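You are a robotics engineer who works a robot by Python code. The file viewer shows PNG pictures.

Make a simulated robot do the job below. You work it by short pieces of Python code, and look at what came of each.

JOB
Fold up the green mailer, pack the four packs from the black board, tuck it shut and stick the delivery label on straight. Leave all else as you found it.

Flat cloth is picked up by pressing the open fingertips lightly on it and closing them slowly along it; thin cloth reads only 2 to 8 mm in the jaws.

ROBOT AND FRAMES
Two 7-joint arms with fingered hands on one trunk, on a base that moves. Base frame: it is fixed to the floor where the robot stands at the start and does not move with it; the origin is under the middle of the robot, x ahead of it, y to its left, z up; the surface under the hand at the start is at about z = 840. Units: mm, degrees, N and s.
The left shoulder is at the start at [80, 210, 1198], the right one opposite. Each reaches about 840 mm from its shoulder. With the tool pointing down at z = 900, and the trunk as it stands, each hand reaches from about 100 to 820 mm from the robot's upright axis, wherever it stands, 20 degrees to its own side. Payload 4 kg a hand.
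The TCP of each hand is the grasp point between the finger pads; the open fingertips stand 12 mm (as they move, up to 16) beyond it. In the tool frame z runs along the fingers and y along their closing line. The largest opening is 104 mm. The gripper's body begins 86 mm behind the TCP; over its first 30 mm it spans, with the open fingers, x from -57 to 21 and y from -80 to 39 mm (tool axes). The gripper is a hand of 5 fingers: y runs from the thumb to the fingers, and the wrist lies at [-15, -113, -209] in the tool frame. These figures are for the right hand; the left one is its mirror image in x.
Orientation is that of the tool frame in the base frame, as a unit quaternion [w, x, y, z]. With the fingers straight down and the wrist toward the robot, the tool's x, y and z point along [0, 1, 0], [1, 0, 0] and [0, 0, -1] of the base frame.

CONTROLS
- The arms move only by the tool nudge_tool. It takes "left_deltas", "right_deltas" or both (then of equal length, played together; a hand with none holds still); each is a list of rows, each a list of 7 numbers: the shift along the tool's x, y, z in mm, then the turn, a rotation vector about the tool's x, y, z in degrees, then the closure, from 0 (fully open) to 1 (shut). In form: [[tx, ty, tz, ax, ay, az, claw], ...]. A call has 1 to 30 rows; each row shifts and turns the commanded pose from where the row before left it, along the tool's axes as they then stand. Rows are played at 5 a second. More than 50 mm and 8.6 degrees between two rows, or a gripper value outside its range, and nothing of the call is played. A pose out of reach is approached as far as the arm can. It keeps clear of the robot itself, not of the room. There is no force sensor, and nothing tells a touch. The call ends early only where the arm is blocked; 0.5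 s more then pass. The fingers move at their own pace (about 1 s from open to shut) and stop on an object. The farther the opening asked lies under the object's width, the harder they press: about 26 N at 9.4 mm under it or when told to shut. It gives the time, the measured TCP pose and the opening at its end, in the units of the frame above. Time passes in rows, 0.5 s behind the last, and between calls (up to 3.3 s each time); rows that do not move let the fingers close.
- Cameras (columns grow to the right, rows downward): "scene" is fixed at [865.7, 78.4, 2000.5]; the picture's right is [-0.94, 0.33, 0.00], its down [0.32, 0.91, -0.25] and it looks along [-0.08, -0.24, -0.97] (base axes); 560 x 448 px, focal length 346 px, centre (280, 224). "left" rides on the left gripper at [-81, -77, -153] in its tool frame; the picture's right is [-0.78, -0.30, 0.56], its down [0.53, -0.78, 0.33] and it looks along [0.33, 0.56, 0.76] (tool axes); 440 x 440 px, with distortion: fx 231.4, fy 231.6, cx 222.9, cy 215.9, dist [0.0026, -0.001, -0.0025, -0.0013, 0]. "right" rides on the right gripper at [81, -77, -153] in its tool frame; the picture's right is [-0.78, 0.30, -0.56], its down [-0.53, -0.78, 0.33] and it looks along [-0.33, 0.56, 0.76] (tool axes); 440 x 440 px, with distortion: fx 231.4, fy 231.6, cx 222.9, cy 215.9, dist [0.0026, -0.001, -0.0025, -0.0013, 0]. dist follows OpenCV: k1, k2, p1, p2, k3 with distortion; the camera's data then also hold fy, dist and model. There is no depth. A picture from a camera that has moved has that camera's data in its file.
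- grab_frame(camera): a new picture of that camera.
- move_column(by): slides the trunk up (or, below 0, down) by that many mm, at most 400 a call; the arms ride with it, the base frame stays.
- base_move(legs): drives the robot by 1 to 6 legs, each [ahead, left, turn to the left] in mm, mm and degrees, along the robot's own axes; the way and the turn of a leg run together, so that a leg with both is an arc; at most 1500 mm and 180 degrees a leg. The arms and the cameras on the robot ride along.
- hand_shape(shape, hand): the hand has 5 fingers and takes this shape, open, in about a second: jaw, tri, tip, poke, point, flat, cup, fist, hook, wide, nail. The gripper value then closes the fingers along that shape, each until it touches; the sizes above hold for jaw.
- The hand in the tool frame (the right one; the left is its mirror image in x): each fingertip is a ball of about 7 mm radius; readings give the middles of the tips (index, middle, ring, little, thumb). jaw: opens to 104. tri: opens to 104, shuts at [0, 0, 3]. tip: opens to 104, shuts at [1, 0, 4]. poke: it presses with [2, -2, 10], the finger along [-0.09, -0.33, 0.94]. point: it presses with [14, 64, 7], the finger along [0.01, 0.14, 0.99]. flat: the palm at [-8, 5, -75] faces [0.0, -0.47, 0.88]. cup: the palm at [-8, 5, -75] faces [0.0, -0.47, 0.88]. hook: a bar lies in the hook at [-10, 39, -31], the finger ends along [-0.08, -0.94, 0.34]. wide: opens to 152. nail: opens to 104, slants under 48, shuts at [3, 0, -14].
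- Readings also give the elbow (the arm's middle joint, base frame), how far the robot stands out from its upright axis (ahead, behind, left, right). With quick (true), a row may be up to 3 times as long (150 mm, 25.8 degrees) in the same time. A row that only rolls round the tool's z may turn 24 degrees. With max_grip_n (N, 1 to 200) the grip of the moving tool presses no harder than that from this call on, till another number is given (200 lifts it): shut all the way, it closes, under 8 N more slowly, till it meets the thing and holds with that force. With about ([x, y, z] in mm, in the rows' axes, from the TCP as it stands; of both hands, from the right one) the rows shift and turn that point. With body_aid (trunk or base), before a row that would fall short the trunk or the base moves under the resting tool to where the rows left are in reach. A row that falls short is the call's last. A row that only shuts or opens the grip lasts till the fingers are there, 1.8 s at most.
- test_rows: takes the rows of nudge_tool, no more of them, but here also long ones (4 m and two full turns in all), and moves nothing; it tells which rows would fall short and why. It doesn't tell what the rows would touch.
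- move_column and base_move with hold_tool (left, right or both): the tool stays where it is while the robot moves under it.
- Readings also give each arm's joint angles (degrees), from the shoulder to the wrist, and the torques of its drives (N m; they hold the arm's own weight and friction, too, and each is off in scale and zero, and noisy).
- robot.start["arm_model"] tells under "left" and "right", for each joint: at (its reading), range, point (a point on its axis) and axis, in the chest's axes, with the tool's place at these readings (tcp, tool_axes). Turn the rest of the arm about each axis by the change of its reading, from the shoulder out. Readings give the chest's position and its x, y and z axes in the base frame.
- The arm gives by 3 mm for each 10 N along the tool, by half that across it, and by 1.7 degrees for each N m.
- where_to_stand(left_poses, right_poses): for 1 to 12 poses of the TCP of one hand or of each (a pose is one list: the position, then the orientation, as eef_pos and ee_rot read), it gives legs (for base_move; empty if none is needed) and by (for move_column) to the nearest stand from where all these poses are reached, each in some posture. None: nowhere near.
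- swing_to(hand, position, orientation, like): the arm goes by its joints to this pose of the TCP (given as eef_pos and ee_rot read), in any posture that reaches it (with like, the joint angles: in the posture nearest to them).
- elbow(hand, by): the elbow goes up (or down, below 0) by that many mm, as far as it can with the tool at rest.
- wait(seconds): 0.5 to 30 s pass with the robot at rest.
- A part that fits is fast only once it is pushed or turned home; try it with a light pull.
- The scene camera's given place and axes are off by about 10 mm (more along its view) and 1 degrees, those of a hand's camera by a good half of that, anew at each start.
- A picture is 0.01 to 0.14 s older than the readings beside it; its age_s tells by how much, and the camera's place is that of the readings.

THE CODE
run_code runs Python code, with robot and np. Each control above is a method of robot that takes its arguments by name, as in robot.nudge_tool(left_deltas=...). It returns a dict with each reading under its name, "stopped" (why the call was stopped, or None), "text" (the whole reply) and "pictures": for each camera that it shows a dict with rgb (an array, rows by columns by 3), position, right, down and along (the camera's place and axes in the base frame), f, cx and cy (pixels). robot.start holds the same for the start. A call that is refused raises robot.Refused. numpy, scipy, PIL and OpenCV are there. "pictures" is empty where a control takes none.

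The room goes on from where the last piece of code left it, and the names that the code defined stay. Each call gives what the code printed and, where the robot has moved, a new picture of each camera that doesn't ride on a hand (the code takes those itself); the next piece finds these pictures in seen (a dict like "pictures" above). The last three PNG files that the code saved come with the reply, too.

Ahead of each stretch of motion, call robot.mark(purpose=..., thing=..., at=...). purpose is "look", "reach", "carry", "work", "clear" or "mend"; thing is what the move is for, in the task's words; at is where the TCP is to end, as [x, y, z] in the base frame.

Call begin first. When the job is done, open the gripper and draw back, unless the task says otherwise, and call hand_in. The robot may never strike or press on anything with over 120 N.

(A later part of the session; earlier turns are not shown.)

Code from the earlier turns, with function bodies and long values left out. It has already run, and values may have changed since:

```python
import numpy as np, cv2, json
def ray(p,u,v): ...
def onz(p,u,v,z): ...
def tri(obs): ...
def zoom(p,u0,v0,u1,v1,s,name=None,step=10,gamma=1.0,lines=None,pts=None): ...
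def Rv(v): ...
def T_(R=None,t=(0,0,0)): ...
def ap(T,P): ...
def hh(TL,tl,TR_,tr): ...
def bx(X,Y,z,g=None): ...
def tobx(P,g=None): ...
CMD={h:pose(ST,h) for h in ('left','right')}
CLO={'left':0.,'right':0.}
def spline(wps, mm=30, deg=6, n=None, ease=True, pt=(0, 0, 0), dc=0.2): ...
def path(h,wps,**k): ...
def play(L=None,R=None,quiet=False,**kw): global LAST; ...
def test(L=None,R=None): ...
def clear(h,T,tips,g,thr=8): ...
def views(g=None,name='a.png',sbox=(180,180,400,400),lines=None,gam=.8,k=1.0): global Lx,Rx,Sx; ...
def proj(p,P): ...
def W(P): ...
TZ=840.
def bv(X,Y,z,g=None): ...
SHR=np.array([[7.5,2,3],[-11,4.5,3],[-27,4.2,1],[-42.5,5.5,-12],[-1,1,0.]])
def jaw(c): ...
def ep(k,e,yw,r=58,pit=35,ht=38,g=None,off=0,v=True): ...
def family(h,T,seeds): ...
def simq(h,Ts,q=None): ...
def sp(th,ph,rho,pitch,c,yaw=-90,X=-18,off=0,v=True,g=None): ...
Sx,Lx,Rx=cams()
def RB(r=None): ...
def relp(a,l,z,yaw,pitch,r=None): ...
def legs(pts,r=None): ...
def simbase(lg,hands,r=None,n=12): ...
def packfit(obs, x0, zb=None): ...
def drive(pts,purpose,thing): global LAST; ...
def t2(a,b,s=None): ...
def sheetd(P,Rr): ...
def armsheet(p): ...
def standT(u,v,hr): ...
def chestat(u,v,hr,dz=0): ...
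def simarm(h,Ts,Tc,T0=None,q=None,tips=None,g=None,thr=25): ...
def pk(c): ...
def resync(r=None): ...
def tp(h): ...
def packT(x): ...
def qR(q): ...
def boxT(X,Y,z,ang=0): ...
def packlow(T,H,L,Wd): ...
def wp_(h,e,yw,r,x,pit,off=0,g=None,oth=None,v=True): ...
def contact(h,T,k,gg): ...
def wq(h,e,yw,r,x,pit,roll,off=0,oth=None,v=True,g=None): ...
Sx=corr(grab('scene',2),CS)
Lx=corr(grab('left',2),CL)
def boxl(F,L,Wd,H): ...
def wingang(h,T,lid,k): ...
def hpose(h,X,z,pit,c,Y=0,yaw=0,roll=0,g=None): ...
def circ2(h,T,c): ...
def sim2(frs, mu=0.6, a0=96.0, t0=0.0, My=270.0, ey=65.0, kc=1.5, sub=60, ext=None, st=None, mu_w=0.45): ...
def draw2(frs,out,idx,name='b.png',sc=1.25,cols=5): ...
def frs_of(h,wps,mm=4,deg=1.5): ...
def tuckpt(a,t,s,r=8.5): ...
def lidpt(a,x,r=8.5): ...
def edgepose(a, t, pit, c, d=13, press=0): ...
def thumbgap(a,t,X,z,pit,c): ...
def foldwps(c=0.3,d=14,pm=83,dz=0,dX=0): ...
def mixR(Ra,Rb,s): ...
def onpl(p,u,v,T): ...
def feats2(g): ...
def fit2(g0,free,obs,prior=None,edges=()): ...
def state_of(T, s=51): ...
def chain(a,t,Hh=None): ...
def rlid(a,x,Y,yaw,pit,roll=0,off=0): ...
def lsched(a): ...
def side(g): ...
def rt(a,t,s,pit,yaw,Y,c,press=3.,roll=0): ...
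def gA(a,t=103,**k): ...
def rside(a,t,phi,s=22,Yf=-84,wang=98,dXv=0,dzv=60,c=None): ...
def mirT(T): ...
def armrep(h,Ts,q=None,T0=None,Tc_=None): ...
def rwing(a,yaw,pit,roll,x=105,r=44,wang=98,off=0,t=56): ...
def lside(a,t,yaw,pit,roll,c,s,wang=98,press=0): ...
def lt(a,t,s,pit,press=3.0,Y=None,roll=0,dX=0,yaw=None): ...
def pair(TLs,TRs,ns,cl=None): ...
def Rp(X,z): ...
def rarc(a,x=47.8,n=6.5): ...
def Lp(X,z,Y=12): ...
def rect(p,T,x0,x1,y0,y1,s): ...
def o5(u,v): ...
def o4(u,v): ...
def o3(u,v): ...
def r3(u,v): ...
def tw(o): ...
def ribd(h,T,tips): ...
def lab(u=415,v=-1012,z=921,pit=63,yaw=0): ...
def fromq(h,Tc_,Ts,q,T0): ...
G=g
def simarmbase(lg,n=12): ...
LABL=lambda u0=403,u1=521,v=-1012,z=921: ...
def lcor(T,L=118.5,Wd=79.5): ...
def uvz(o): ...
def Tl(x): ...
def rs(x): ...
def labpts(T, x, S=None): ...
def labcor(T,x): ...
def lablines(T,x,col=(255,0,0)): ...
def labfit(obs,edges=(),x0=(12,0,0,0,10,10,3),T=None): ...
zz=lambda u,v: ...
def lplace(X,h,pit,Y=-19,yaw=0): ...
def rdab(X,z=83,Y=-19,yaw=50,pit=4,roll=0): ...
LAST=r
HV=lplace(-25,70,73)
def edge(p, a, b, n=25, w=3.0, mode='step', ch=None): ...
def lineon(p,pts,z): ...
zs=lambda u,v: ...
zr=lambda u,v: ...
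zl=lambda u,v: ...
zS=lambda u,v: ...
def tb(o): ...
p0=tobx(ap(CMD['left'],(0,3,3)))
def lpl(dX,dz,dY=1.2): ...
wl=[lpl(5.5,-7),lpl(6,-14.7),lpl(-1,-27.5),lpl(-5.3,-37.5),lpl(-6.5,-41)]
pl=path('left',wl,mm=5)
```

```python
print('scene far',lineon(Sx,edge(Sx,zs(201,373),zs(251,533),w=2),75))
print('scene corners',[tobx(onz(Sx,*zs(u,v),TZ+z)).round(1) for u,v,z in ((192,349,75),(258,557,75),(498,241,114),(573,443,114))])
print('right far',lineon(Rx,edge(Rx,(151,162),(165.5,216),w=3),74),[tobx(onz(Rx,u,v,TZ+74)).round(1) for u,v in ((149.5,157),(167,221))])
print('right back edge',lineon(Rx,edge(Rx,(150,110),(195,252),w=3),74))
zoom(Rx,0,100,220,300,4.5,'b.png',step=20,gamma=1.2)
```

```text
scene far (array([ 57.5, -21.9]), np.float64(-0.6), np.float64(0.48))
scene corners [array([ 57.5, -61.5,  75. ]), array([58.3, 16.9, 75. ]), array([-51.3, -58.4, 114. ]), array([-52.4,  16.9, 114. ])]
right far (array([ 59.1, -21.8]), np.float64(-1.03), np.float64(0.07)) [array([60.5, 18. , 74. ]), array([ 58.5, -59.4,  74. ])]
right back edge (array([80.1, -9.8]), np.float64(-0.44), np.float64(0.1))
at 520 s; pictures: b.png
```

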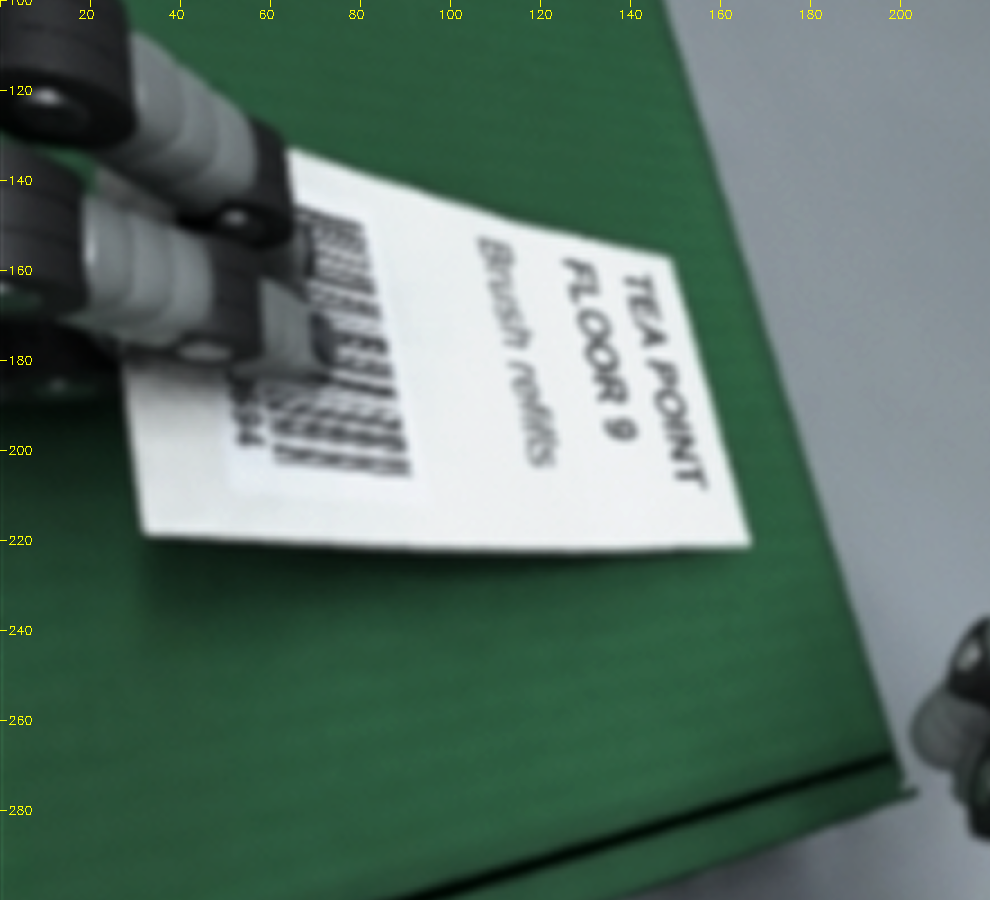

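```python
YD=-26
wr=[rdab(46,112,Y=-55,yaw=48),rdab(44,92,Y=YD,yaw=48),rdab(44,82,Y=YD,yaw=48)]
pr=path('right',wr,mm=16)+[(rdab(44,78,Y=YD,yaw=48),1.0)]+[(rdab(44,75.5,Y=YD,yaw=48),1.0)]*2
print([hh(CMD['left'],jaw(1),T,SHR) for T,c in pr[-5::2]],armrep('right',wr))
print([tobx(ap(pr[-1][0],t)).round(1).tolist() for t in SHR])
robot.mark(purpose='work',thing='delivery label (press it on)',at=pr[-1][0][:3,3].tolist())
play(None,pr)
print(LAST['right_joint torques'],[tobx(P).round(1).tolist() for P,_,_ in tp('right')])
views(None,sbox=(230,160,400,320))
```

```text
[('f0c', 'ta', 35), ('f0c', 'ta', 30), ('f0c', 'ta', 29)] ({'lim': 28, 'e': 0, 'sheet': 47, 'axis': 405, 'handle': 545, 'q6': 78}, [21, 45, -39, 83, 42, -78, -17], [-54.0, -761.0, 972.0])
[[28.6, -15.5, 75.3], [44.0, -26.0, 75.5], [55.6, -37.0, 77.5], [67.4, -47.1, 90.5], [34.1, -22.1, 78.2]]
right tcp [710.9, -109.6, 926.7] err [1.4 0.7 8.5] [-0.  -0.6  0. ] gap 0.1 q [21, 44, -39, 84, 42, -78, -17] elbW [ -56. -759.  974.]
[0.91, 5.89, 0.31, 0.94, -0.47, -0.47, -0.26] [[32.2, -16.1, 83.2], [46.0, -26.8, 84.1], [57.8, -37.2, 86.9], [68.0, -46.3, 99.9], [37.4, -23.7, 86.1]]
at 522 s; pictures: scene, a.png, s.png
```

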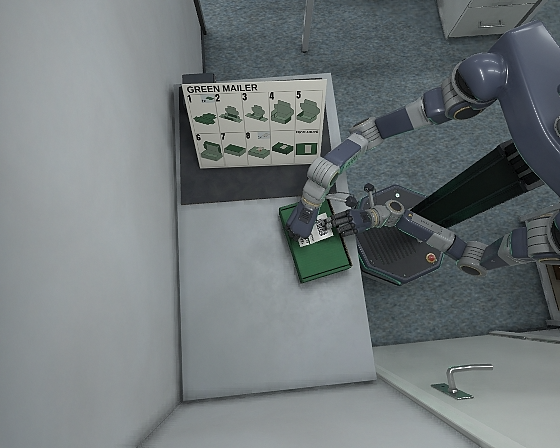

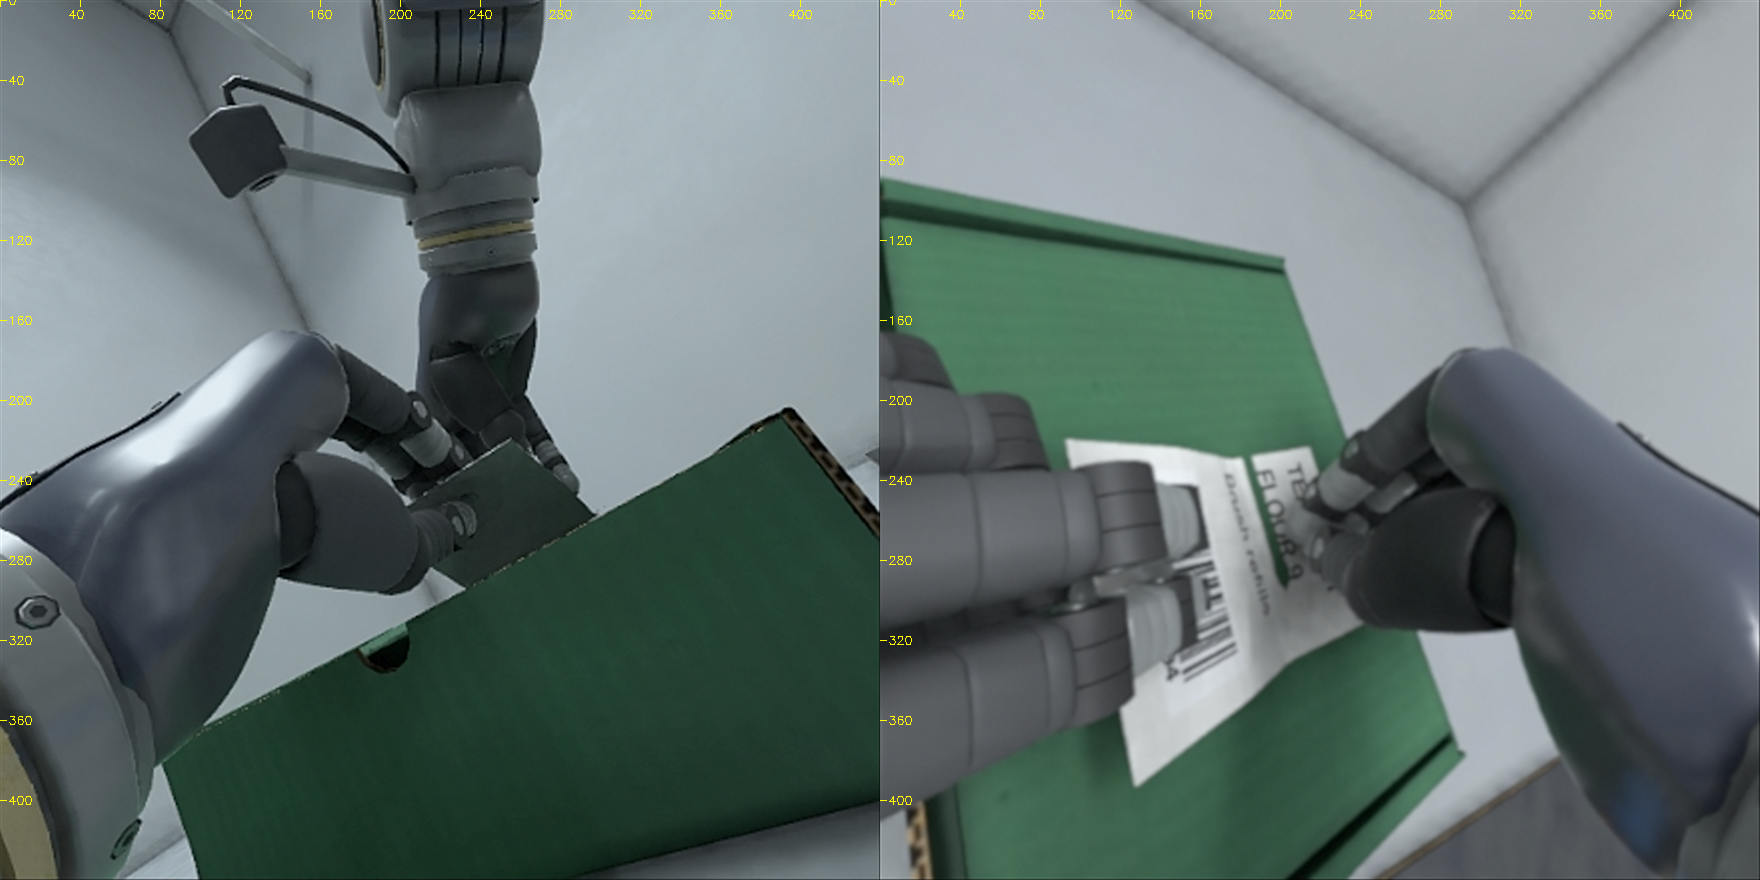

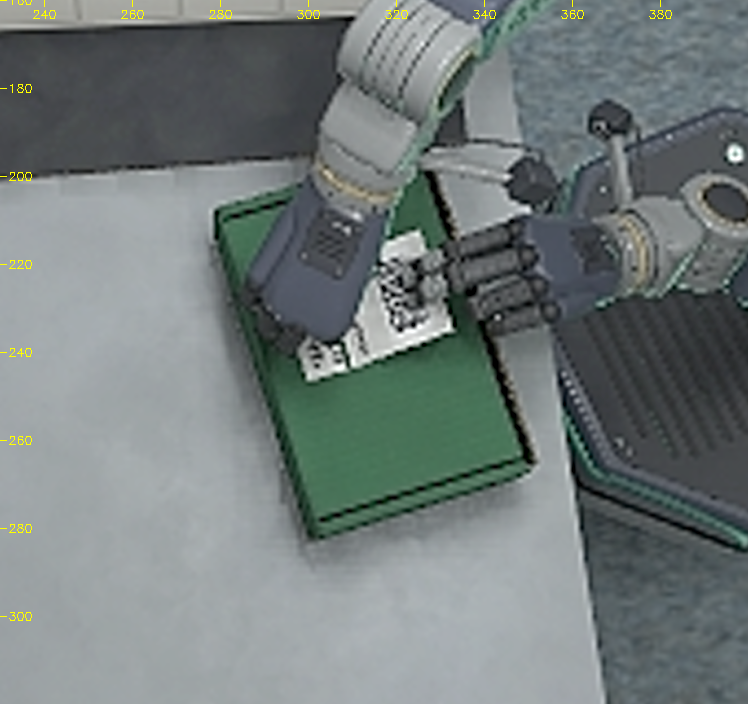

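```python
T0=CMD['left'];L1=T_(None,bv(-36,0,3))@T0;L2=T_(None,bv(-85,35,22))@T0
pl=[(T0,0.92),(T0,0.84),(T0,0.84)]+spline([(T0,.84),(L1,.84)],n=4,ease=False)+spline([(L1,.84),(L2,.84)],n=4,ease=False)
print([clear('left',T,jaw(.84),G,8) for T,c in pl[2::2]],armrep('left',[L1,L2]))
robot.mark(purpose='clear',thing='delivery label (left hand lets go)',at=L2[:3,3].tolist())
play(pl)
views(None,sbox=(230,160,400,320))
```

```text
[{'F': ('ta', 7.0), 'lid': ('tb', 2.6), 'tuck': ('tb', 7.8)}, {'lid': ('tb', 4.4), 'tuck': ('tb', 7.3)}, {'lid': ('tc', 7.0)}, {}, {}] ({'lim': 44, 'e': 0, 'sheet': 267, 'axis': 146, 'handle': 251, 'q6': 52}, [-32, -10, -23, 98, -120, -52, 108], [-446.0, -312.0, 904.0])
left tcp [558.5, -65.0, 966.1] err [ 0.3 -0.   0.1] [-0.1  0.  -0.2] gap 16.2 q [-33, -10, -23, 98, -120, -52, 108] elbW [-445. -311.  904.]
at 526 s; pictures: scene, a.png, s.png
```

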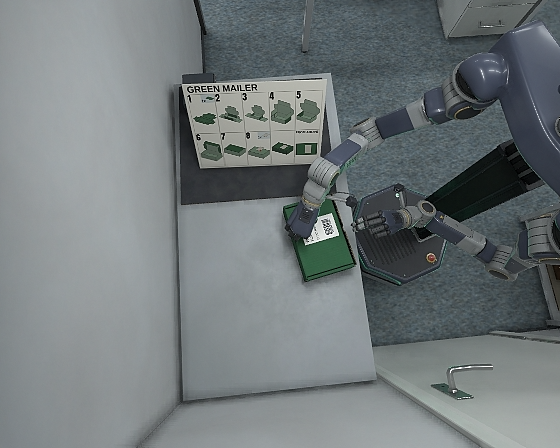

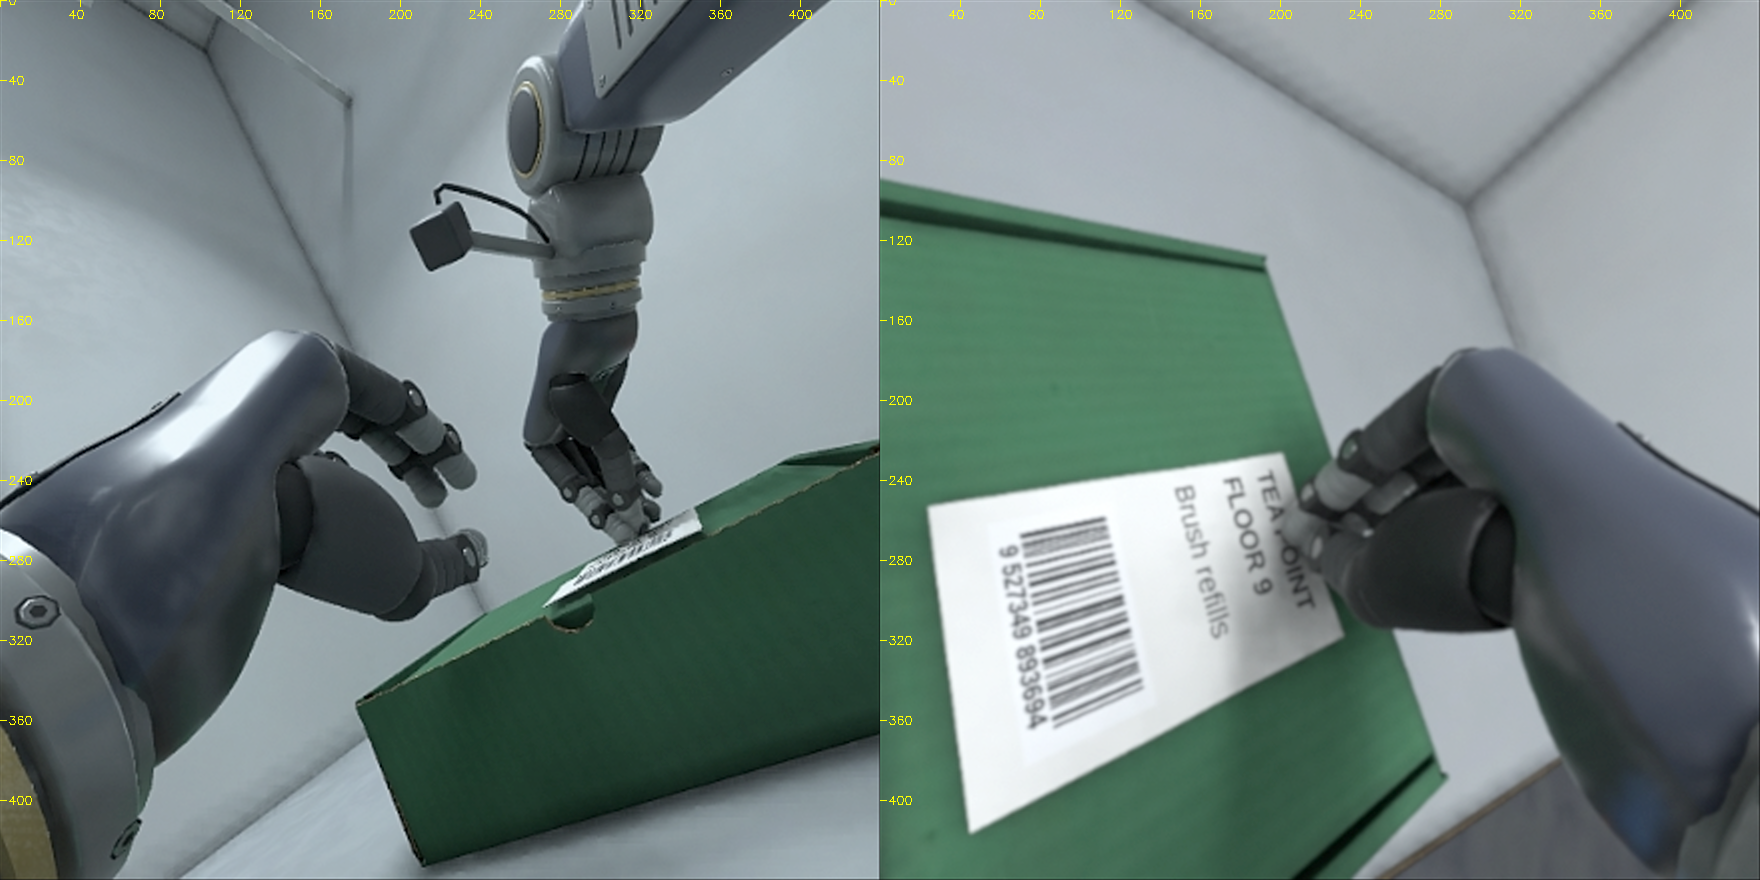

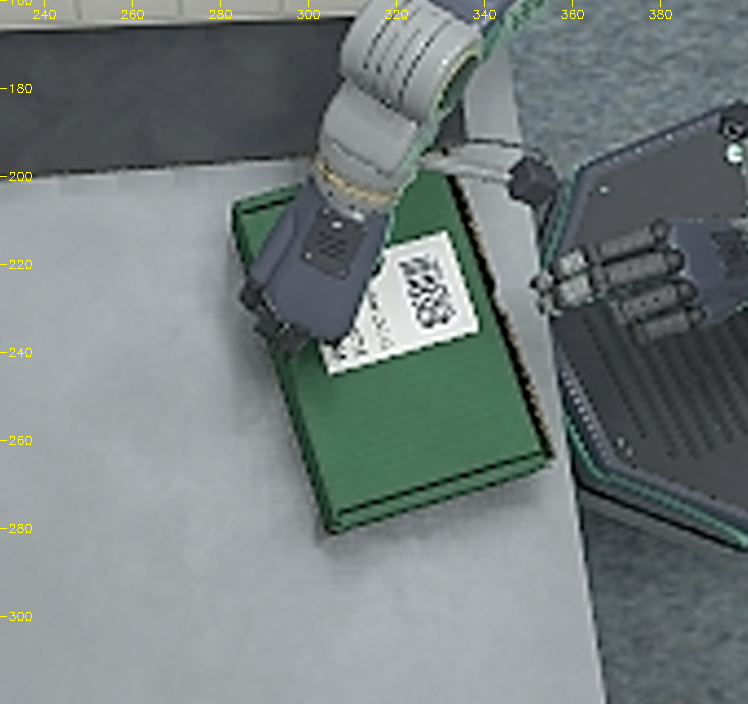

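```python
import inspect
print(G)
views(G)
```

```text
{'X': np.float64(677.6678298352392), 'Y': np.float64(-86.8865631214604), 'Z': np.float64(842.0), 'psi': np.float64(-2.2598317772360756), 'a': np.float64(120.89853721818908), 'b': np.float64(80.06704459764417), 'Hf': np.float64(70.68171490156587), 'Hb': np.float64(73.82020285954448), 'Hs': np.float64(71.87396628669934), 'g': np.float64(7.996015004098106), 'Hi': np.float64(73.37855067813996), 'wi': np.float64(73.94173758454644), 'ae': np.float64(120.66398077416869), 'Le': np.float64(73.8858224730492), 'he': np.float64(53.9930255808676), 'he0': np.float64(4.527801674690621), 'Lc': np.float64(50.492332037353584), 'hc': np.float64(65.8846906668477), 'al': 110.9, 'Ll': np.float64(154.10220553492545), 'Lw': np.float64(64.79541577297927), 'xw1': np.float64(123.87191090705055), 'xw0': np.float64(67.51460155296243), 'Lt': 65.0, 'sy': np.float64(116.70223061501105), 'sx': np.float64(41.96068002274511), 'wn': np.float64(11.307383223950815), 'F': np.float64(88.5296876944886), 'B': 90.0, 'L': 90, 'R': 90, 'Lg': 90, 'Rg': 90, 'Li': 92, 'Ri': 92, 'FL': 90, 'FR': 90, 'BL': 90, 'BR': 90, 'lid': 90.5, 'WL': 90, 'WR': 87, 'tuck': 92, 'rx': 0, 'ry': 0}
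at 526 s; pictures: a.png, s.png
```

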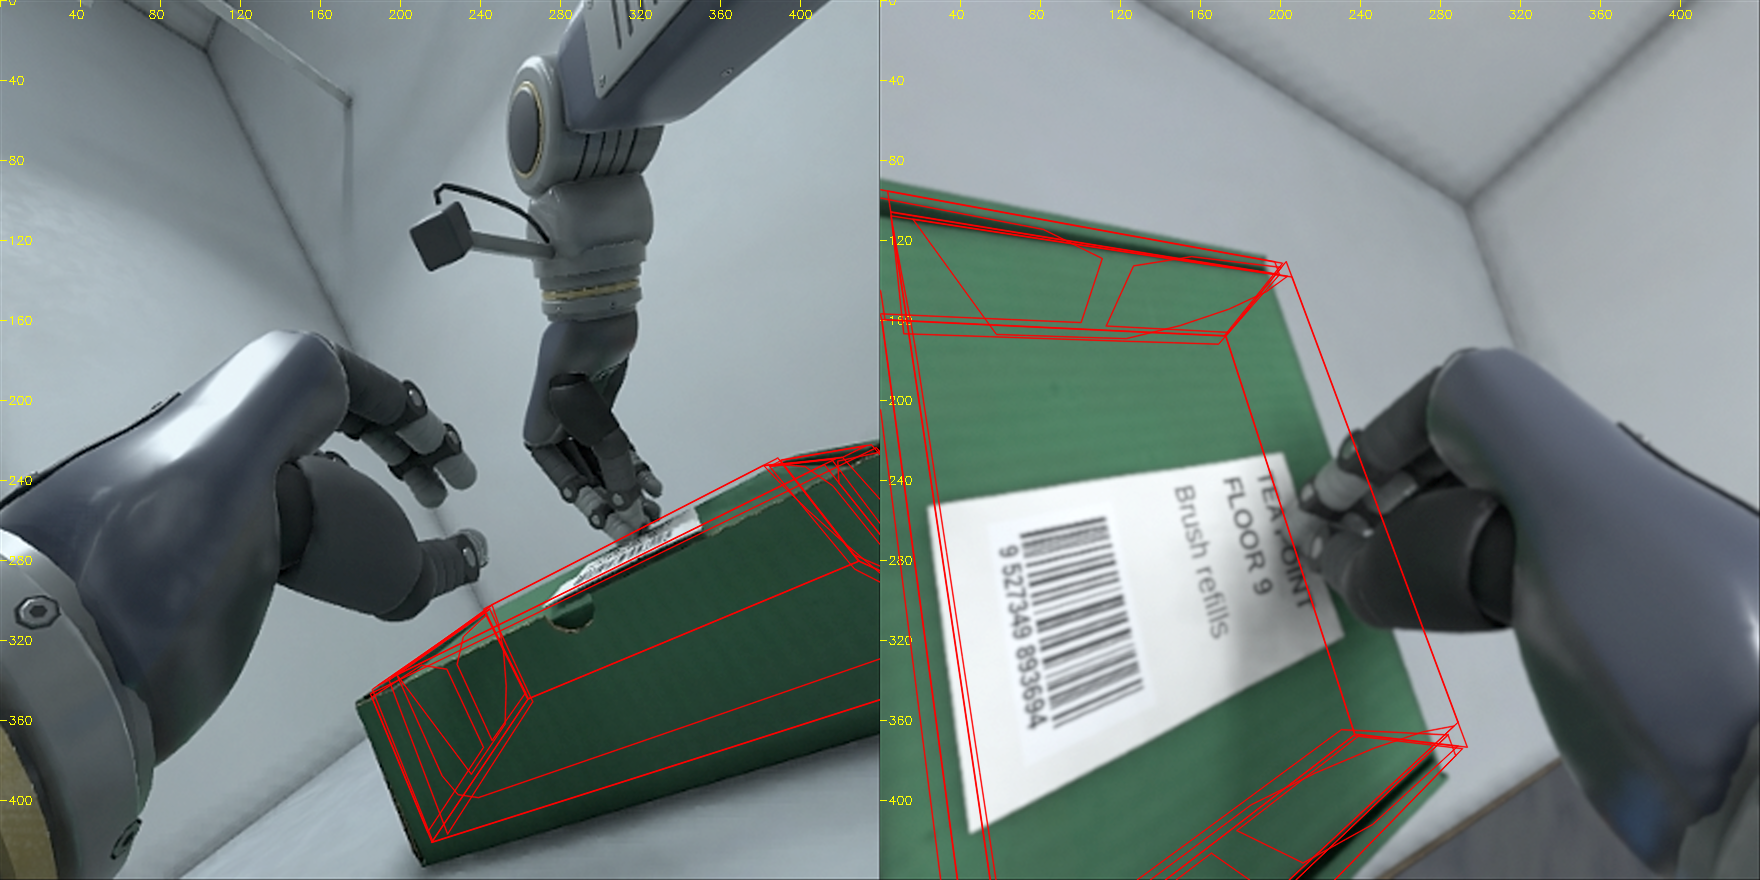

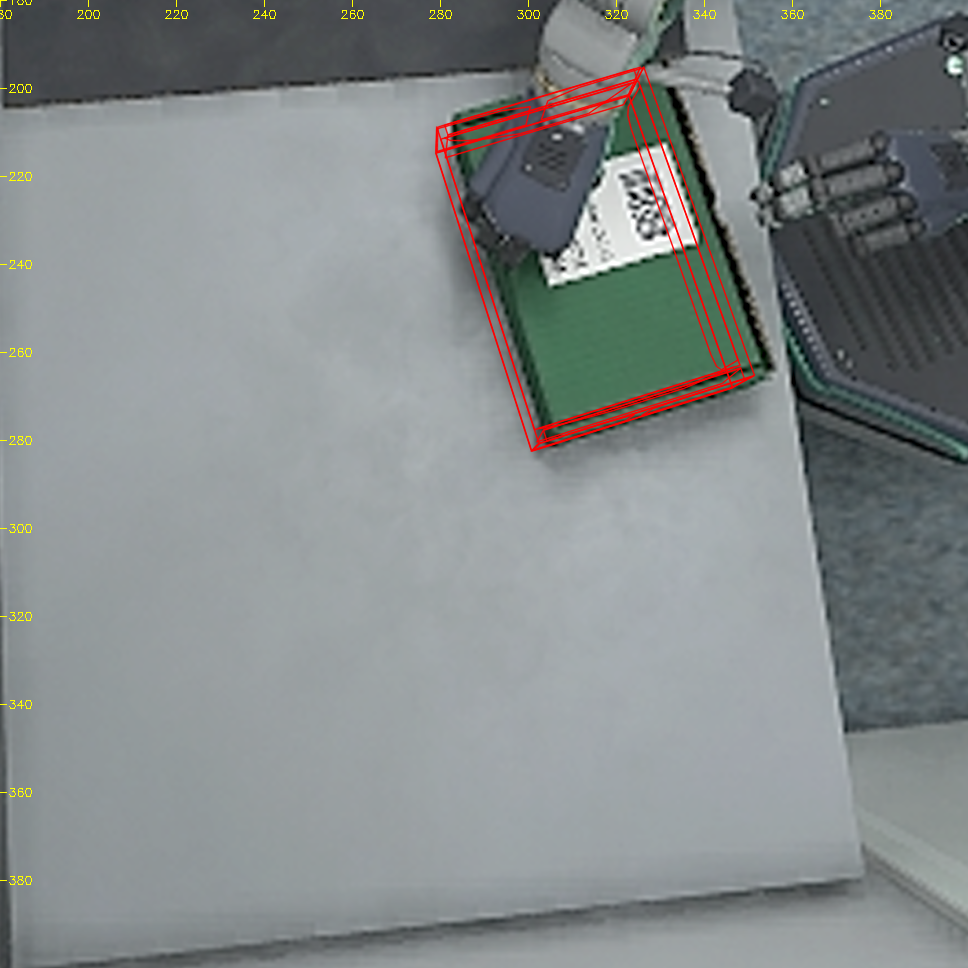

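```python
zoom(Sx,270,185,370,295,9,'s.png',step=10,gamma=.8)
zoom(Rx,0,60,320,440,3,'a.png',step=20,gamma=.8)
zoom(Lx,170,200,440,440,4,'b.png',step=20,gamma=.6)
```

```text
at 526 s; pictures: s.png, a.png, b.png
```

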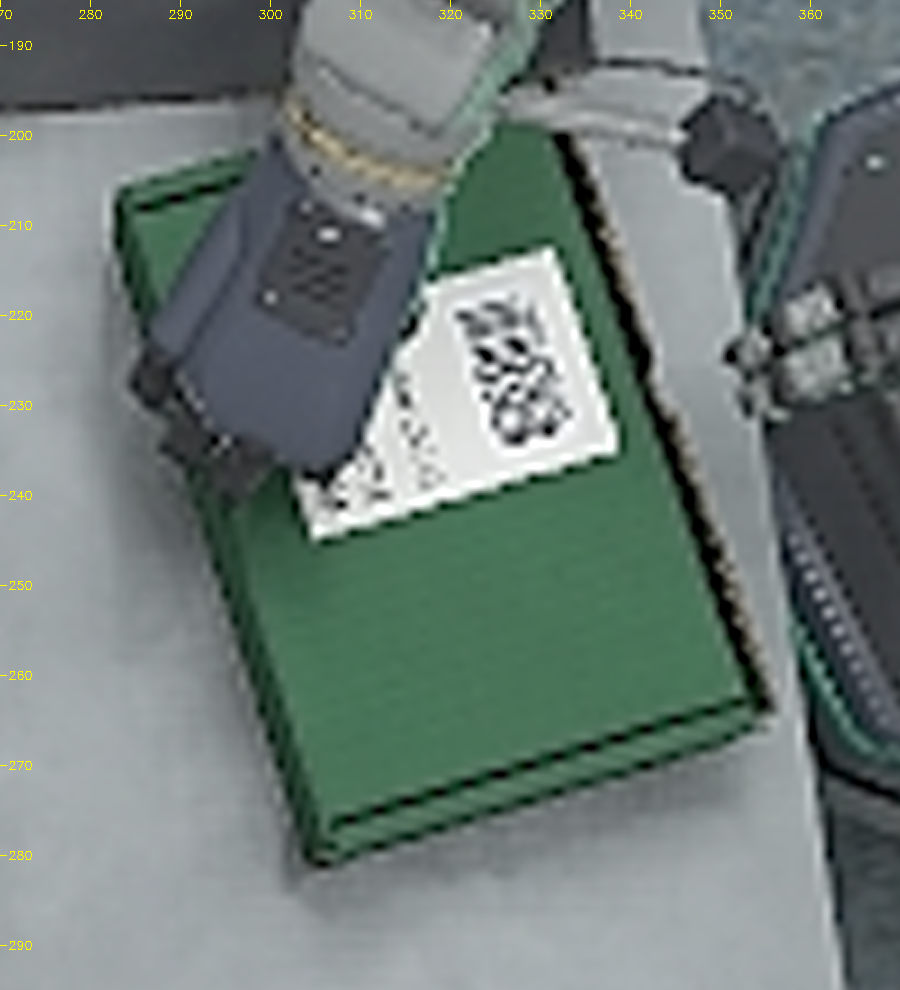

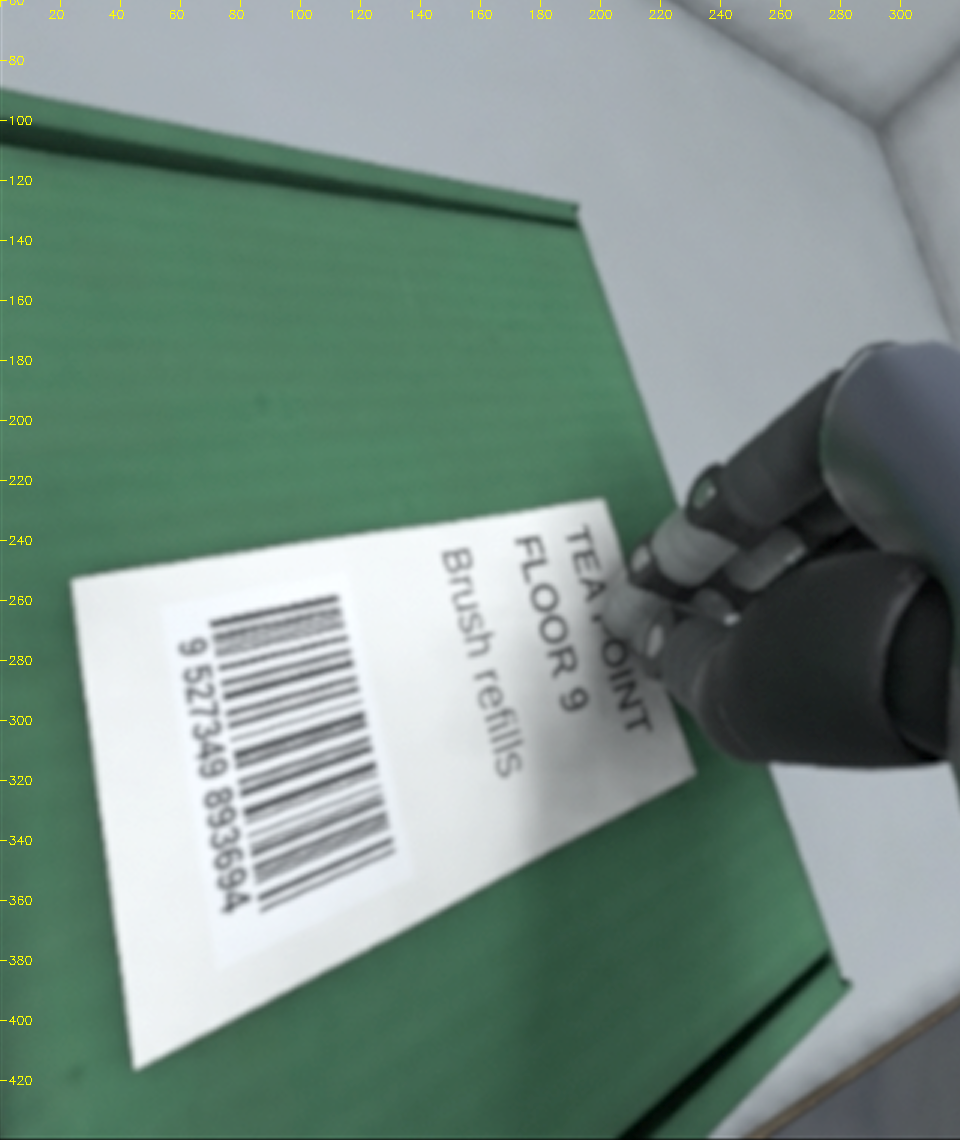

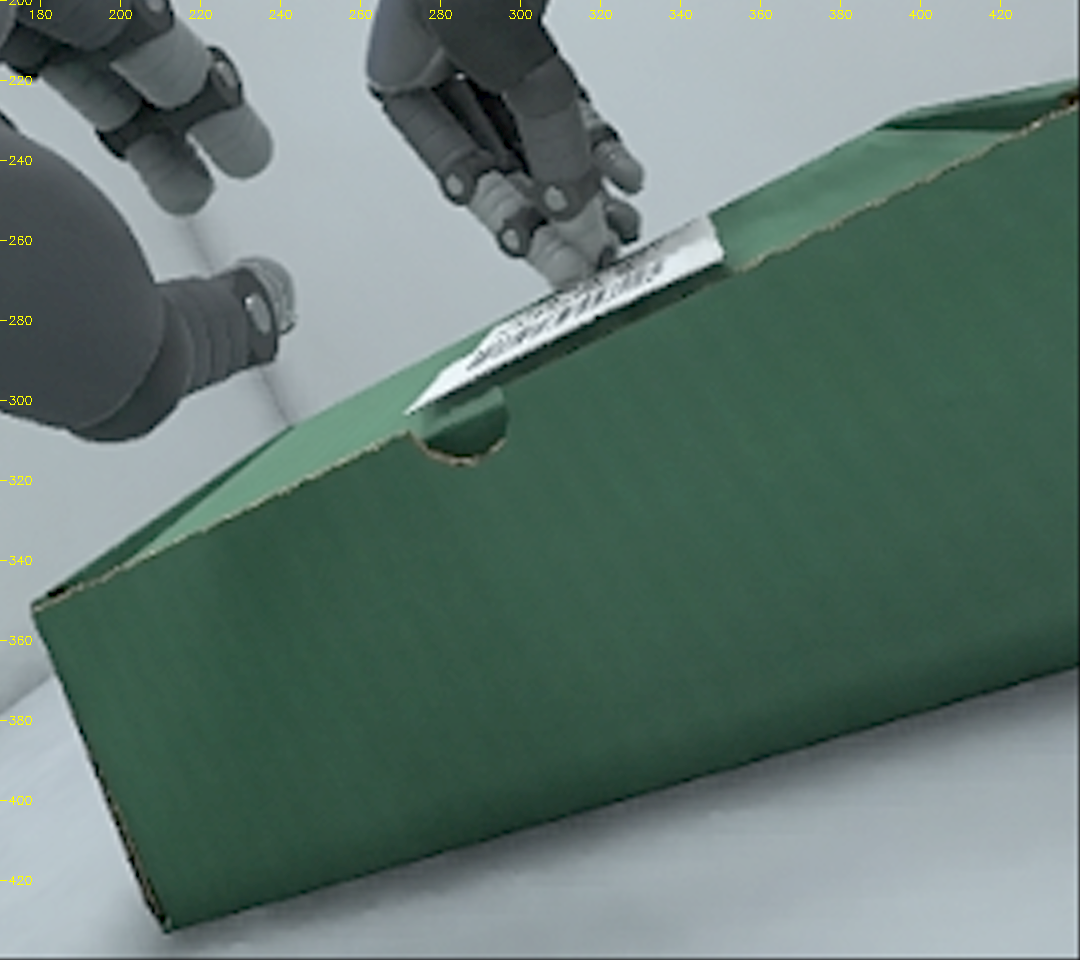

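```python
zr=lambda u,v:(u/3,60+v/3); zl=lambda u,v:(170+u/4,200+v/4)
C={'nearL':[(Rx,*zr(71,579)),(Lx,*zl(404,415)),(Sx,*zs(621,451))],
   'nearR':[(Rx,*zr(134,1071)),(Lx,*zl(724,260)),(Sx,*zs(551,246))],
   'farL':[(Rx,*zr(603,498)),(Sx,*zs(313,543))],
   'farR':[(Rx,*zr(697,773)),(Lx,*zl(709,217))]}
for k,o in C.items():
    A=np.zeros((3,3));b=np.zeros(3)
    for p,u,v in o:
        d=ray(p,u,v);d/=np.linalg.norm(d);M=np.eye(3)-np.outer(d,d);w=(p['f']/np.linalg.norm(p['position']-bx(0,0,75)))**2;A+=w*M;b+=w*M@p['position']
    P=np.linalg.solve(A,b);print(k,tobx(P).round(1),[ (proj(p,P)-[u,v]).round(1).tolist() for p,u,v in o])
for z in (72,75,78):
    print('z',z)
    print(' S lid left gap',lineon(Sx,edge(Sx,zs(350,821),zs(725,705),mode='line',w=1.6),z))
    print(' S label left',lineon(Sx,edge(Sx,zs(335,536),zs(600,457),w=1.8),z))
    print(' S label near',lineon(Sx,edge(Sx,zs(557,265),zs(614,432),w=1.8),z))
    print(' S front gap',lineon(Sx,edge(Sx,zs(575,175),zs(750,680),mode='line',w=2.2),z))
    print(' R lid left',lineon(Rx,edge(Rx,zr(20,147),zr(550,224),w=1.8),z))
    print(' R lid right',lineon(Rx,edge(Rx,zr(630,1126),zr(815,965),w=1.8),z))
    print(' R lid back',lineon(Rx,edge(Rx,zr(585,245),zr(672,480),w=3),z),lineon(Rx,edge(Rx,zr(780,785),zr(828,935),w=3),z))
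    print(' R label left',lineon(Rx,edge(Rx,zr(90,576),zr(590,500),w=3),z))
    print(' R label right',lineon(Rx,edge(Rx,zr(150,1062),zr(680,782),w=3),z))
    print(' R label near',lineon(Rx,edge(Rx,zr(73,595),zr(132,1055),w=3),z))
    print(' R label far',lineon(Rx,np.vstack([edge(Rx,zr(606,505),zr(620,550),w=2.5),edge(Rx,zr(675,705),zr(694,765),w=2.5)]),z))
print([tobx(P[0]).round(1) for P in tp('right')])
```

```text
nearL [-75.3  18.3  73.2] [[0.2, 0.6], [-1.2, 0.2], [-0.5, 0.1]]
nearR [-76.4 -58.3  72.8] [[-0.2, 0.8], [-0.5, 0.3], [-0.3, 0.7]]
farL [38.4 17.6 74.9] [[-0.0, -0.0], [-0.1, -0.1]]
farR [ 40.2 -59.7  73.4] [[0.2, 0.4], [-0.5, 0.5]]
z 72
 S lid left gap (array([-12.6, 113.7]), np.float64(-0.67), np.float64(0.31))
 S label left (array([-19.8,  16.9]), np.float64(-0.54), np.float64(0.49))
 S label near (array([-78.3, -20.9]), np.float64(-0.98), np.float64(0.4))
 S front gap (array([-94.1,  13.9]), np.float64(-0.59), np.float64(0.69))
 R lid left (array([-18.7, 112.7]), np.float64(0.94), np.float64(0.08))
 R lid right (array([  24.7, -113.8]), np.float64(-1.84), np.float64(0.04))
 R lid back (array([68.2, 63.2]), np.float64(-0.82), np.float64(0.08)) (array([ 66.1, -93. ]), np.float64(-0.53), np.float64(0.08))
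 R label left (array([-26.4,  18.8]), np.float64(-0.54), np.float64(0.14))
 R label right (array([-28.7, -58.7]), np.float64(-0.71), np.float64(0.1))
 R label near (array([-75.9, -21.7]), np.float64(-0.58), np.float64(0.03))
 R label far (array([ 40.5, -20.2]), np.float64(0.04), np.float64(0.13))
z 75
 S lid left gap (array([-12. , 113.9]), np.float64(-0.67), np.float64(0.31))
 S label left (array([-19.3,  17.4]), np.float64(-0.54), np.float64(0.48))
 S label near (array([-77.6, -20.4]), np.float64(-0.98), np.float64(0.4))
 S front gap (array([-93.4,  14.4]), np.float64(-0.59), np.float64(0.69))
 R lid left (array([-19.8, 110.1]), np.float64(0.94), np.float64(0.08))
 R lid right (array([  22.7, -112.1]), np.float64(-1.84), np.float64(0.04))
 R lid back (array([65.4, 61.5]), np.float64(-0.82), np.float64(0.08)) (array([ 63.4, -91.7]), np.float64(-0.53), np.float64(0.08))
 R label left (array([-27.4,  18. ]), np.float64(-0.54), np.float64(0.14))
 R label right (array([-29.7, -58.1]), np.float64(-0.71), np.float64(0.1))
 R label near (array([-75.9, -21.7]), np.float64(-0.58), np.float64(0.03))
 R label far (array([ 38.2, -20.3]), np.float64(0.04), np.float64(0.13))
z 78
 S lid left gap (array([-11.5, 114.1]), np.float64(-0.67), np.float64(0.31))
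 S label left (array([-18.7,  17.8]), np.float64(-0.54), np.float64(0.48))
 S label near (array([-76.8, -19.8]), np.float64(-0.98), np.float64(0.4))
 S front gap (array([-92.6,  14.8]), np.float64(-0.59), np.float64(0.69))
 R lid left (array([-21. , 107.4]), np.float64(0.94), np.float64(0.08))
 R lid right (array([  20.8, -110.4]), np.float64(-1.84), np.float64(0.04))
 R lid back (array([62.6, 59.8]), np.float64(-0.82), np.float64(0.08)) (array([ 60.6, -90.4]), np.float64(-0.53), np.float64(0.08))
 R label left (array([-28.4,  17.1]), np.float64(-0.54), np.float64(0.13))
 R label right (array([-30.6, -57.5]), np.float64(-0.71), np.float64(0.1))
 R label near (array([-75.9, -21.8]), np.float64(-0.58), np.float64(0.03))
 R label far (array([ 36. , -20.4]), np.float64(0.04), np.float64(0.13))
[array([ 28. , -15.8,  82.8]), array([ 43.3, -24.9,  82.8]), array([ 55.8, -35.4,  86.1]), array([ 66. , -44.5,  99. ]), array([ 34.1, -21.2,  84.7])]
at 526 s; pictures: none, as the robot has not moved
```

```python
c0=bx(-14,0,0);G=dict(G);G.update(X=c0[0],Y=c0[1],psi=G['psi']-0.55)
for h in ('left','right'):
    T=CMD[h];print(h,'tcp',tobx(T[:3,3]).round(0),'wrist',tobx(ap(T,[15 if h=='left' else -15,-113,-209])).round(0),'cam',tobx(ap(T,[-81 if h=='left' else 81,-77,-153])).round(0),'elbow',tobx(LAST[h+'_elbow']).round(0) if h+'_elbow' in LAST else None,(Rv([0,0,-G['psi']])@T[:3,:3]).round(2).T.tolist(),CLO[h])
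print(LAST['text'])
```

```text
left tcp [-106.   16.  126.] wrist [-339.   29.   79.] cam [-274.  -66.   97.] elbow [-540.  253.   64.] [[-0.01, 1.0, -0.0], [0.29, 0.0, 0.96], [0.96, 0.01, -0.29]] 0.84
right tcp [ 47. -22.  78.] wrist [ -26. -127.  279.] cam [-72. -34. 225.] elbow [-246. -263.  134.] [[-0.75, 0.66, 0.0], [0.66, 0.75, 0.07], [0.05, 0.05, -1.0]] 1.0
clock: 526.3
left_eef_pos: [558.5, -65.0, 966.1]
left_ee_rot: [0.43, 0.58, 0.557, 0.411]
left_finger_gap: 16.2
left_shape: tri
left_fingertips: [[-7.7, 15.2, 3.8], [7.6, 15.2, 3.3], [25.2, -6.4, -53.8], [37.1, -8.3, -61.7], [-0.1, -15.2, 3.1]]
left_joint angles: [-32.7, -9.8, -22.6, 98.2, -120.1, -52.4, 107.6]
left_joint torques: [-0.69, 4.3, 0.43, 5.35, -0.85, -0.28, 0.06]
left_elbow: [136.8, 193.0, 904.3]
right_eef_pos: [708.9, -107.7, 926.0]
right_ee_rot: [0.016, 0.376, 0.926, 0.034]
right_finger_gap: 0.1
right_shape: jaw
right_fingertips: [[5.5, -0.1, 3.2], [-11.9, 3.3, 3.5], [-28.2, 4.1, 0.3], [-42.0, 5.1, -12.5], [-2.6, 0.1, 1.3]]
right_joint angles: [21.0, 44.3, -38.7, 84.0, 41.8, -78.2, -16.8]
right_joint torques: [0.47, 7.48, 0.56, 0.77, -0.77, -0.11, -0.28]
right_elbow: [404.9, -336.7, 973.5]
left joints allow a turn about the tool's z of: [100.0, -110.0]
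trunk travel left (down, up): [-572.0, 268.0]
robot x, y, heading: [128.9, -64.2, 3.7]
stands out: [634.0, 270.0, 320.0, 360.0]
chest position: [126.7, -62.0, 1196.6]
chest axes: [[0.998, 0.063, -0.0001], [-0.063, 0.998, 0.0001], [0.0001, -0.0001, 1.0]]
at 526 s; pictures: none, as the robot has not moved
```

```python
def lidz(X): return 75.3-(80-X)*0.041
def dabrows(X0,z0,X1,dep=7.5,Y0=-25,Y1=-25,yaw=48.5):
    zc=lidz(X1)+7;zt=max(lidz(X0),lidz(X1))+7+8
    pts=[(0,z0+0.62*(zt-z0)),(0.15,zt-1),(0.6,zt+1),(0.95,zt-1),(1,zc+1),(1,zc-dep*0.6),(1,zc-dep),(1,zc-dep),(1,zc-dep)]
    return [(rdab(X0+f*(X1-X0),z,Y=Y0+f*(Y1-Y0),yaw=yaw),1.0) for f,z in pts],zc-dep
p0=tobx(ap(CMD['right'],SHR[1]));print(p0)
d1,z1=dabrows(p0[0],p0[2],45.5,Y0=p0[1]);d2,z2=dabrows(45.5,z1,17.7);d3,z3=dabrows(17.7,z2,-11.1);d4,z4=dabrows(-11.1,z3,-41)
print(z1,z2,z3,z4)
RL=CMD['left'][:3,:3]
TLend=T_(Rv([0,0,-12])@RL,bx(-150,185,175))
pl=path('left',[(TLend,0.0)],mm=22,deg=4)
print(len(pl),armrep('left',[TLend]),armrep('right',[d[-1][0] for d in (d1,d2,d3,d4)]))
pr=d1+d2+d3+d4
for i in range(0,len(pr),3):
    a=pl[min(i,len(pl)-1)];print(i,hh(a[0],jaw(a[1]),pr[i][0],jaw(1)),clear('left',a[0],jaw(a[1]),G,25))
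test(pl,d1+d2)
```

```text
[ 58.24690601 -25.44205062  75.5       ]
73.3855 72.2457 71.0649 69.839
10 ({'lim': 8, 'e': 0, 'sheet': 358, 'axis': 207, 'handle': 197, 'q6': 27}, [-46, -44, 24, 122, -148, -30, 164], [-578.0, -238.0, 993.0]) ({'lim': 29, 'e': 0, 'sheet': 82, 'axis': 364, 'handle': 525, 'q6': 78}, [26, 28, -42, 106, 33, -86, -13], [-128.0, -770.0, 925.0])
0 ('f0a', 'cam', 75) {}
3 ('f0b', 'cam', 102) {}
6 ('f0c', 'cam', 144) {}
9 ('f0c', 'cam', 187) {}
12 ('f0c', 'cam', 184) {}
15 ('f0c', 'cam', 183) {}
18 ('f0c', 'cam', 184) {}
21 ('f0c', 'cam', 185) {}
24 ('f0c', 'cam', 184) {}
27 ('f0c', 'cam', 184) {}
30 ('f0c', 'palm', 186) {}
33 ('f0b', 'cam', 188) {}
TEST every row is in reach
left fingertips at the last pose, as now bent (base frame): [[529.0, 95.0, 1029.0], [533.0, 111.0, 1029.0], [477.0, 143.0, 1025.0], [473.0, 156.0, 1026.0], [522.0, 106.0, 1000.0]]
right fingertips at the last pose, as now bent (base frame): [[665.0, -104.0, 913.0], [680.0, -114.0, 913.0], [691.0, -124.0, 917.0], [702.0, -134.0, 929.0], [671.0, -110.0, 915.0]]
at 526 s; pictures: scene
```

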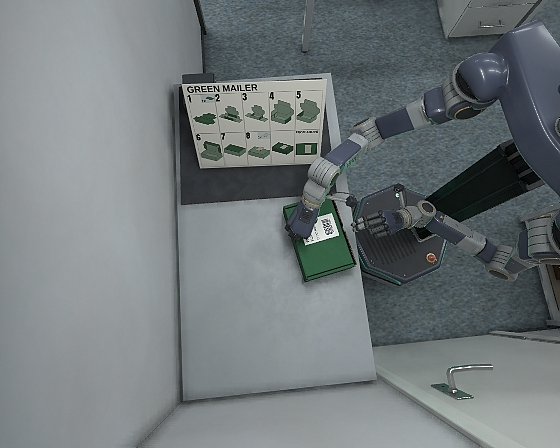

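```python
for P in [(-140,160,150),(-130,200,160),(-150,185,175)]:
  for yw,pt_ in [(0,0),(10,0),(10,15),(0,20),(20,20)]:
    R_=Rv([0,0,yw])@Rv([0,pt_,0])@RL
    print(P,yw,pt_,armrep('left',[T_(R_,bx(*P))]))
```

```text
(-140, 160, 150) 0 0 ({'lim': 25, 'e': 0, 'sheet': 355, 'axis': 206, 'handle': 261, 'q6': 35}, [-30, -34, 1, 117, -139, -35, 137], [-560.0, -297.0, 959.0])
(-140, 160, 150) 10 0 ({'lim': 32, 'e': 0, 'sheet': 351, 'axis': 203, 'handle': 261, 'q6': 46}, [-28, -30, -9, 115, -127, -46, 118], [-543.0, -304.0, 946.0])
(-140, 160, 150) 10 15 ({'lim': 21, 'e': 0, 'sheet': 353, 'axis': 203, 'handle': 261, 'q6': 39}, [-25, -29, -13, 126, -95, -39, 85], [-543.0, -313.0, 945.0])
(-140, 160, 150) 0 20 ({'lim': 15, 'e': 0, 'sheet': 358, 'axis': 206, 'handle': 255, 'q6': 21}, [-21, -33, -4, 132, -66, -21, 63], [-558.0, -324.0, 955.0])
(-140, 160, 150) 20 20 ({'lim': 22, 'e': 0, 'sheet': 350, 'axis': 200, 'handle': 260, 'q6': 52}, [-27, -20, -21, 125, -87, -60, 72], [-496.0, -312.0, 920.0])
(-130, 200, 160) 0 0 ({'lim': 19, 'e': 0, 'sheet': 354, 'axis': 205, 'handle': 230, 'q6': 29}, [-30, -35, 11, 119, -145, -29, 149], [-564.0, -299.0, 962.0])
(-130, 200, 160) 10 0 ({'lim': 29, 'e': 0, 'sheet': 351, 'axis': 202, 'handle': 261, 'q6': 38}, [-26, -31, 0, 118, -130, -38, 125], [-552.0, -313.0, 951.0])
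(-130, 200, 160) 10 15 ({'lim': 18, 'e': 0, 'sheet': 353, 'axis': 203, 'handle': 256, 'q6': 27}, [-19, -31, -5, 129, -87, -27, 81], [-551.0, -330.0, 949.0])
(-130, 200, 160) 0 20 ({'lim': 13, 'e': 0, 'sheet': 356, 'axis': 205, 'handle': 214, 'q6': 16}, [-27, -32, 13, 134, -40, -17, 47], [-555.0, -311.0, 954.0])
(-130, 200, 160) 20 20 ({'lim': 18, 'e': 0, 'sheet': 350, 'axis': 201, 'handle': 260, 'q6': 49}, [-22, -22, -13, 129, -80, -50, 68], [-512.0, -322.0, 927.0])
(-150, 185, 175) 0 0 ({'lim': 24, 'e': 0, 'sheet': 354, 'axis': 205, 'handle': 244, 'q6': 32}, [-31, -39, 7, 123, -139, -32, 141], [-578.0, -293.0, 975.0])
(-150, 185, 175) 10 0 ({'lim': 25, 'e': 0, 'sheet': 351, 'axis': 203, 'handle': 261, 'q6': 41}, [-27, -34, -5, 122, -127, -41, 119], [-564.0, -304.0, 961.0])
(-150, 185, 175) 10 15 ({'lim': 14, 'e': 0, 'sheet': 353, 'axis': 203, 'handle': 261, 'q6': 34}, [-23, -34, -9, 133, -89, -34, 80], [-562.0, -318.0, 958.0])
(-150, 185, 175) 0 20 ({'lim': 9, 'e': 0, 'sheet': 357, 'axis': 205, 'handle': 233, 'q6': 19}, [-25, -36, 5, 138, -49, -20, 51], [-570.0, -315.0, 965.0])
(-150, 185, 175) 20 20 ({'lim': 15, 'e': 0, 'sheet': 351, 'axis': 201, 'handle': 260, 'q6': 52}, [-25, -23, -18, 132, -83, -56, 66], [-513.0, -313.0, 928.0])
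at 526 s; pictures: none, as the robot has not moved
```

```python
TLend=T_(Rv([0,0,10])@RL,bx(-140,170,155))
pl=path('left',[(TLend,0.0)],mm=22,deg=4)
robot.mark(purpose='work',thing='delivery label: press it down on the lid',at=[float(x) for x in d2[-1][0][:3,3].round(1)])
play(pl,d1+d2)
print([tobx(P[0]).round(1) for P in tp('right')])
views(G,sbox=(260,170,400,310))
```

```text
left tcp [533.5, 90.2, 994.9] err [ 1.3 -0.1 -0.1] [ 0.1 -0.3 -0.2] gap 96.4 q [-32, -30, -5, 116, -126, -46, 117] elbW [-542. -295.  949.]
right tcp [671.9, -108.4, 924.8] err [ 2.9 -0.5  9.9] [ 0.1 -0.8 -0.2] gap 0.1 q [23, 38, -40, 94, 38, -82, -14] elbW [ -82. -766.  953.]
[array([  5.5, -17.4,  82.9]), array([ 20.6, -26.9,  81.7]), array([ 33.1, -37.3,  85.1]), array([ 43.3, -46.4,  98. ]), array([ 11.4, -23.2,  83.5])]
at 534 s; pictures: scene, a.png, s.png
```

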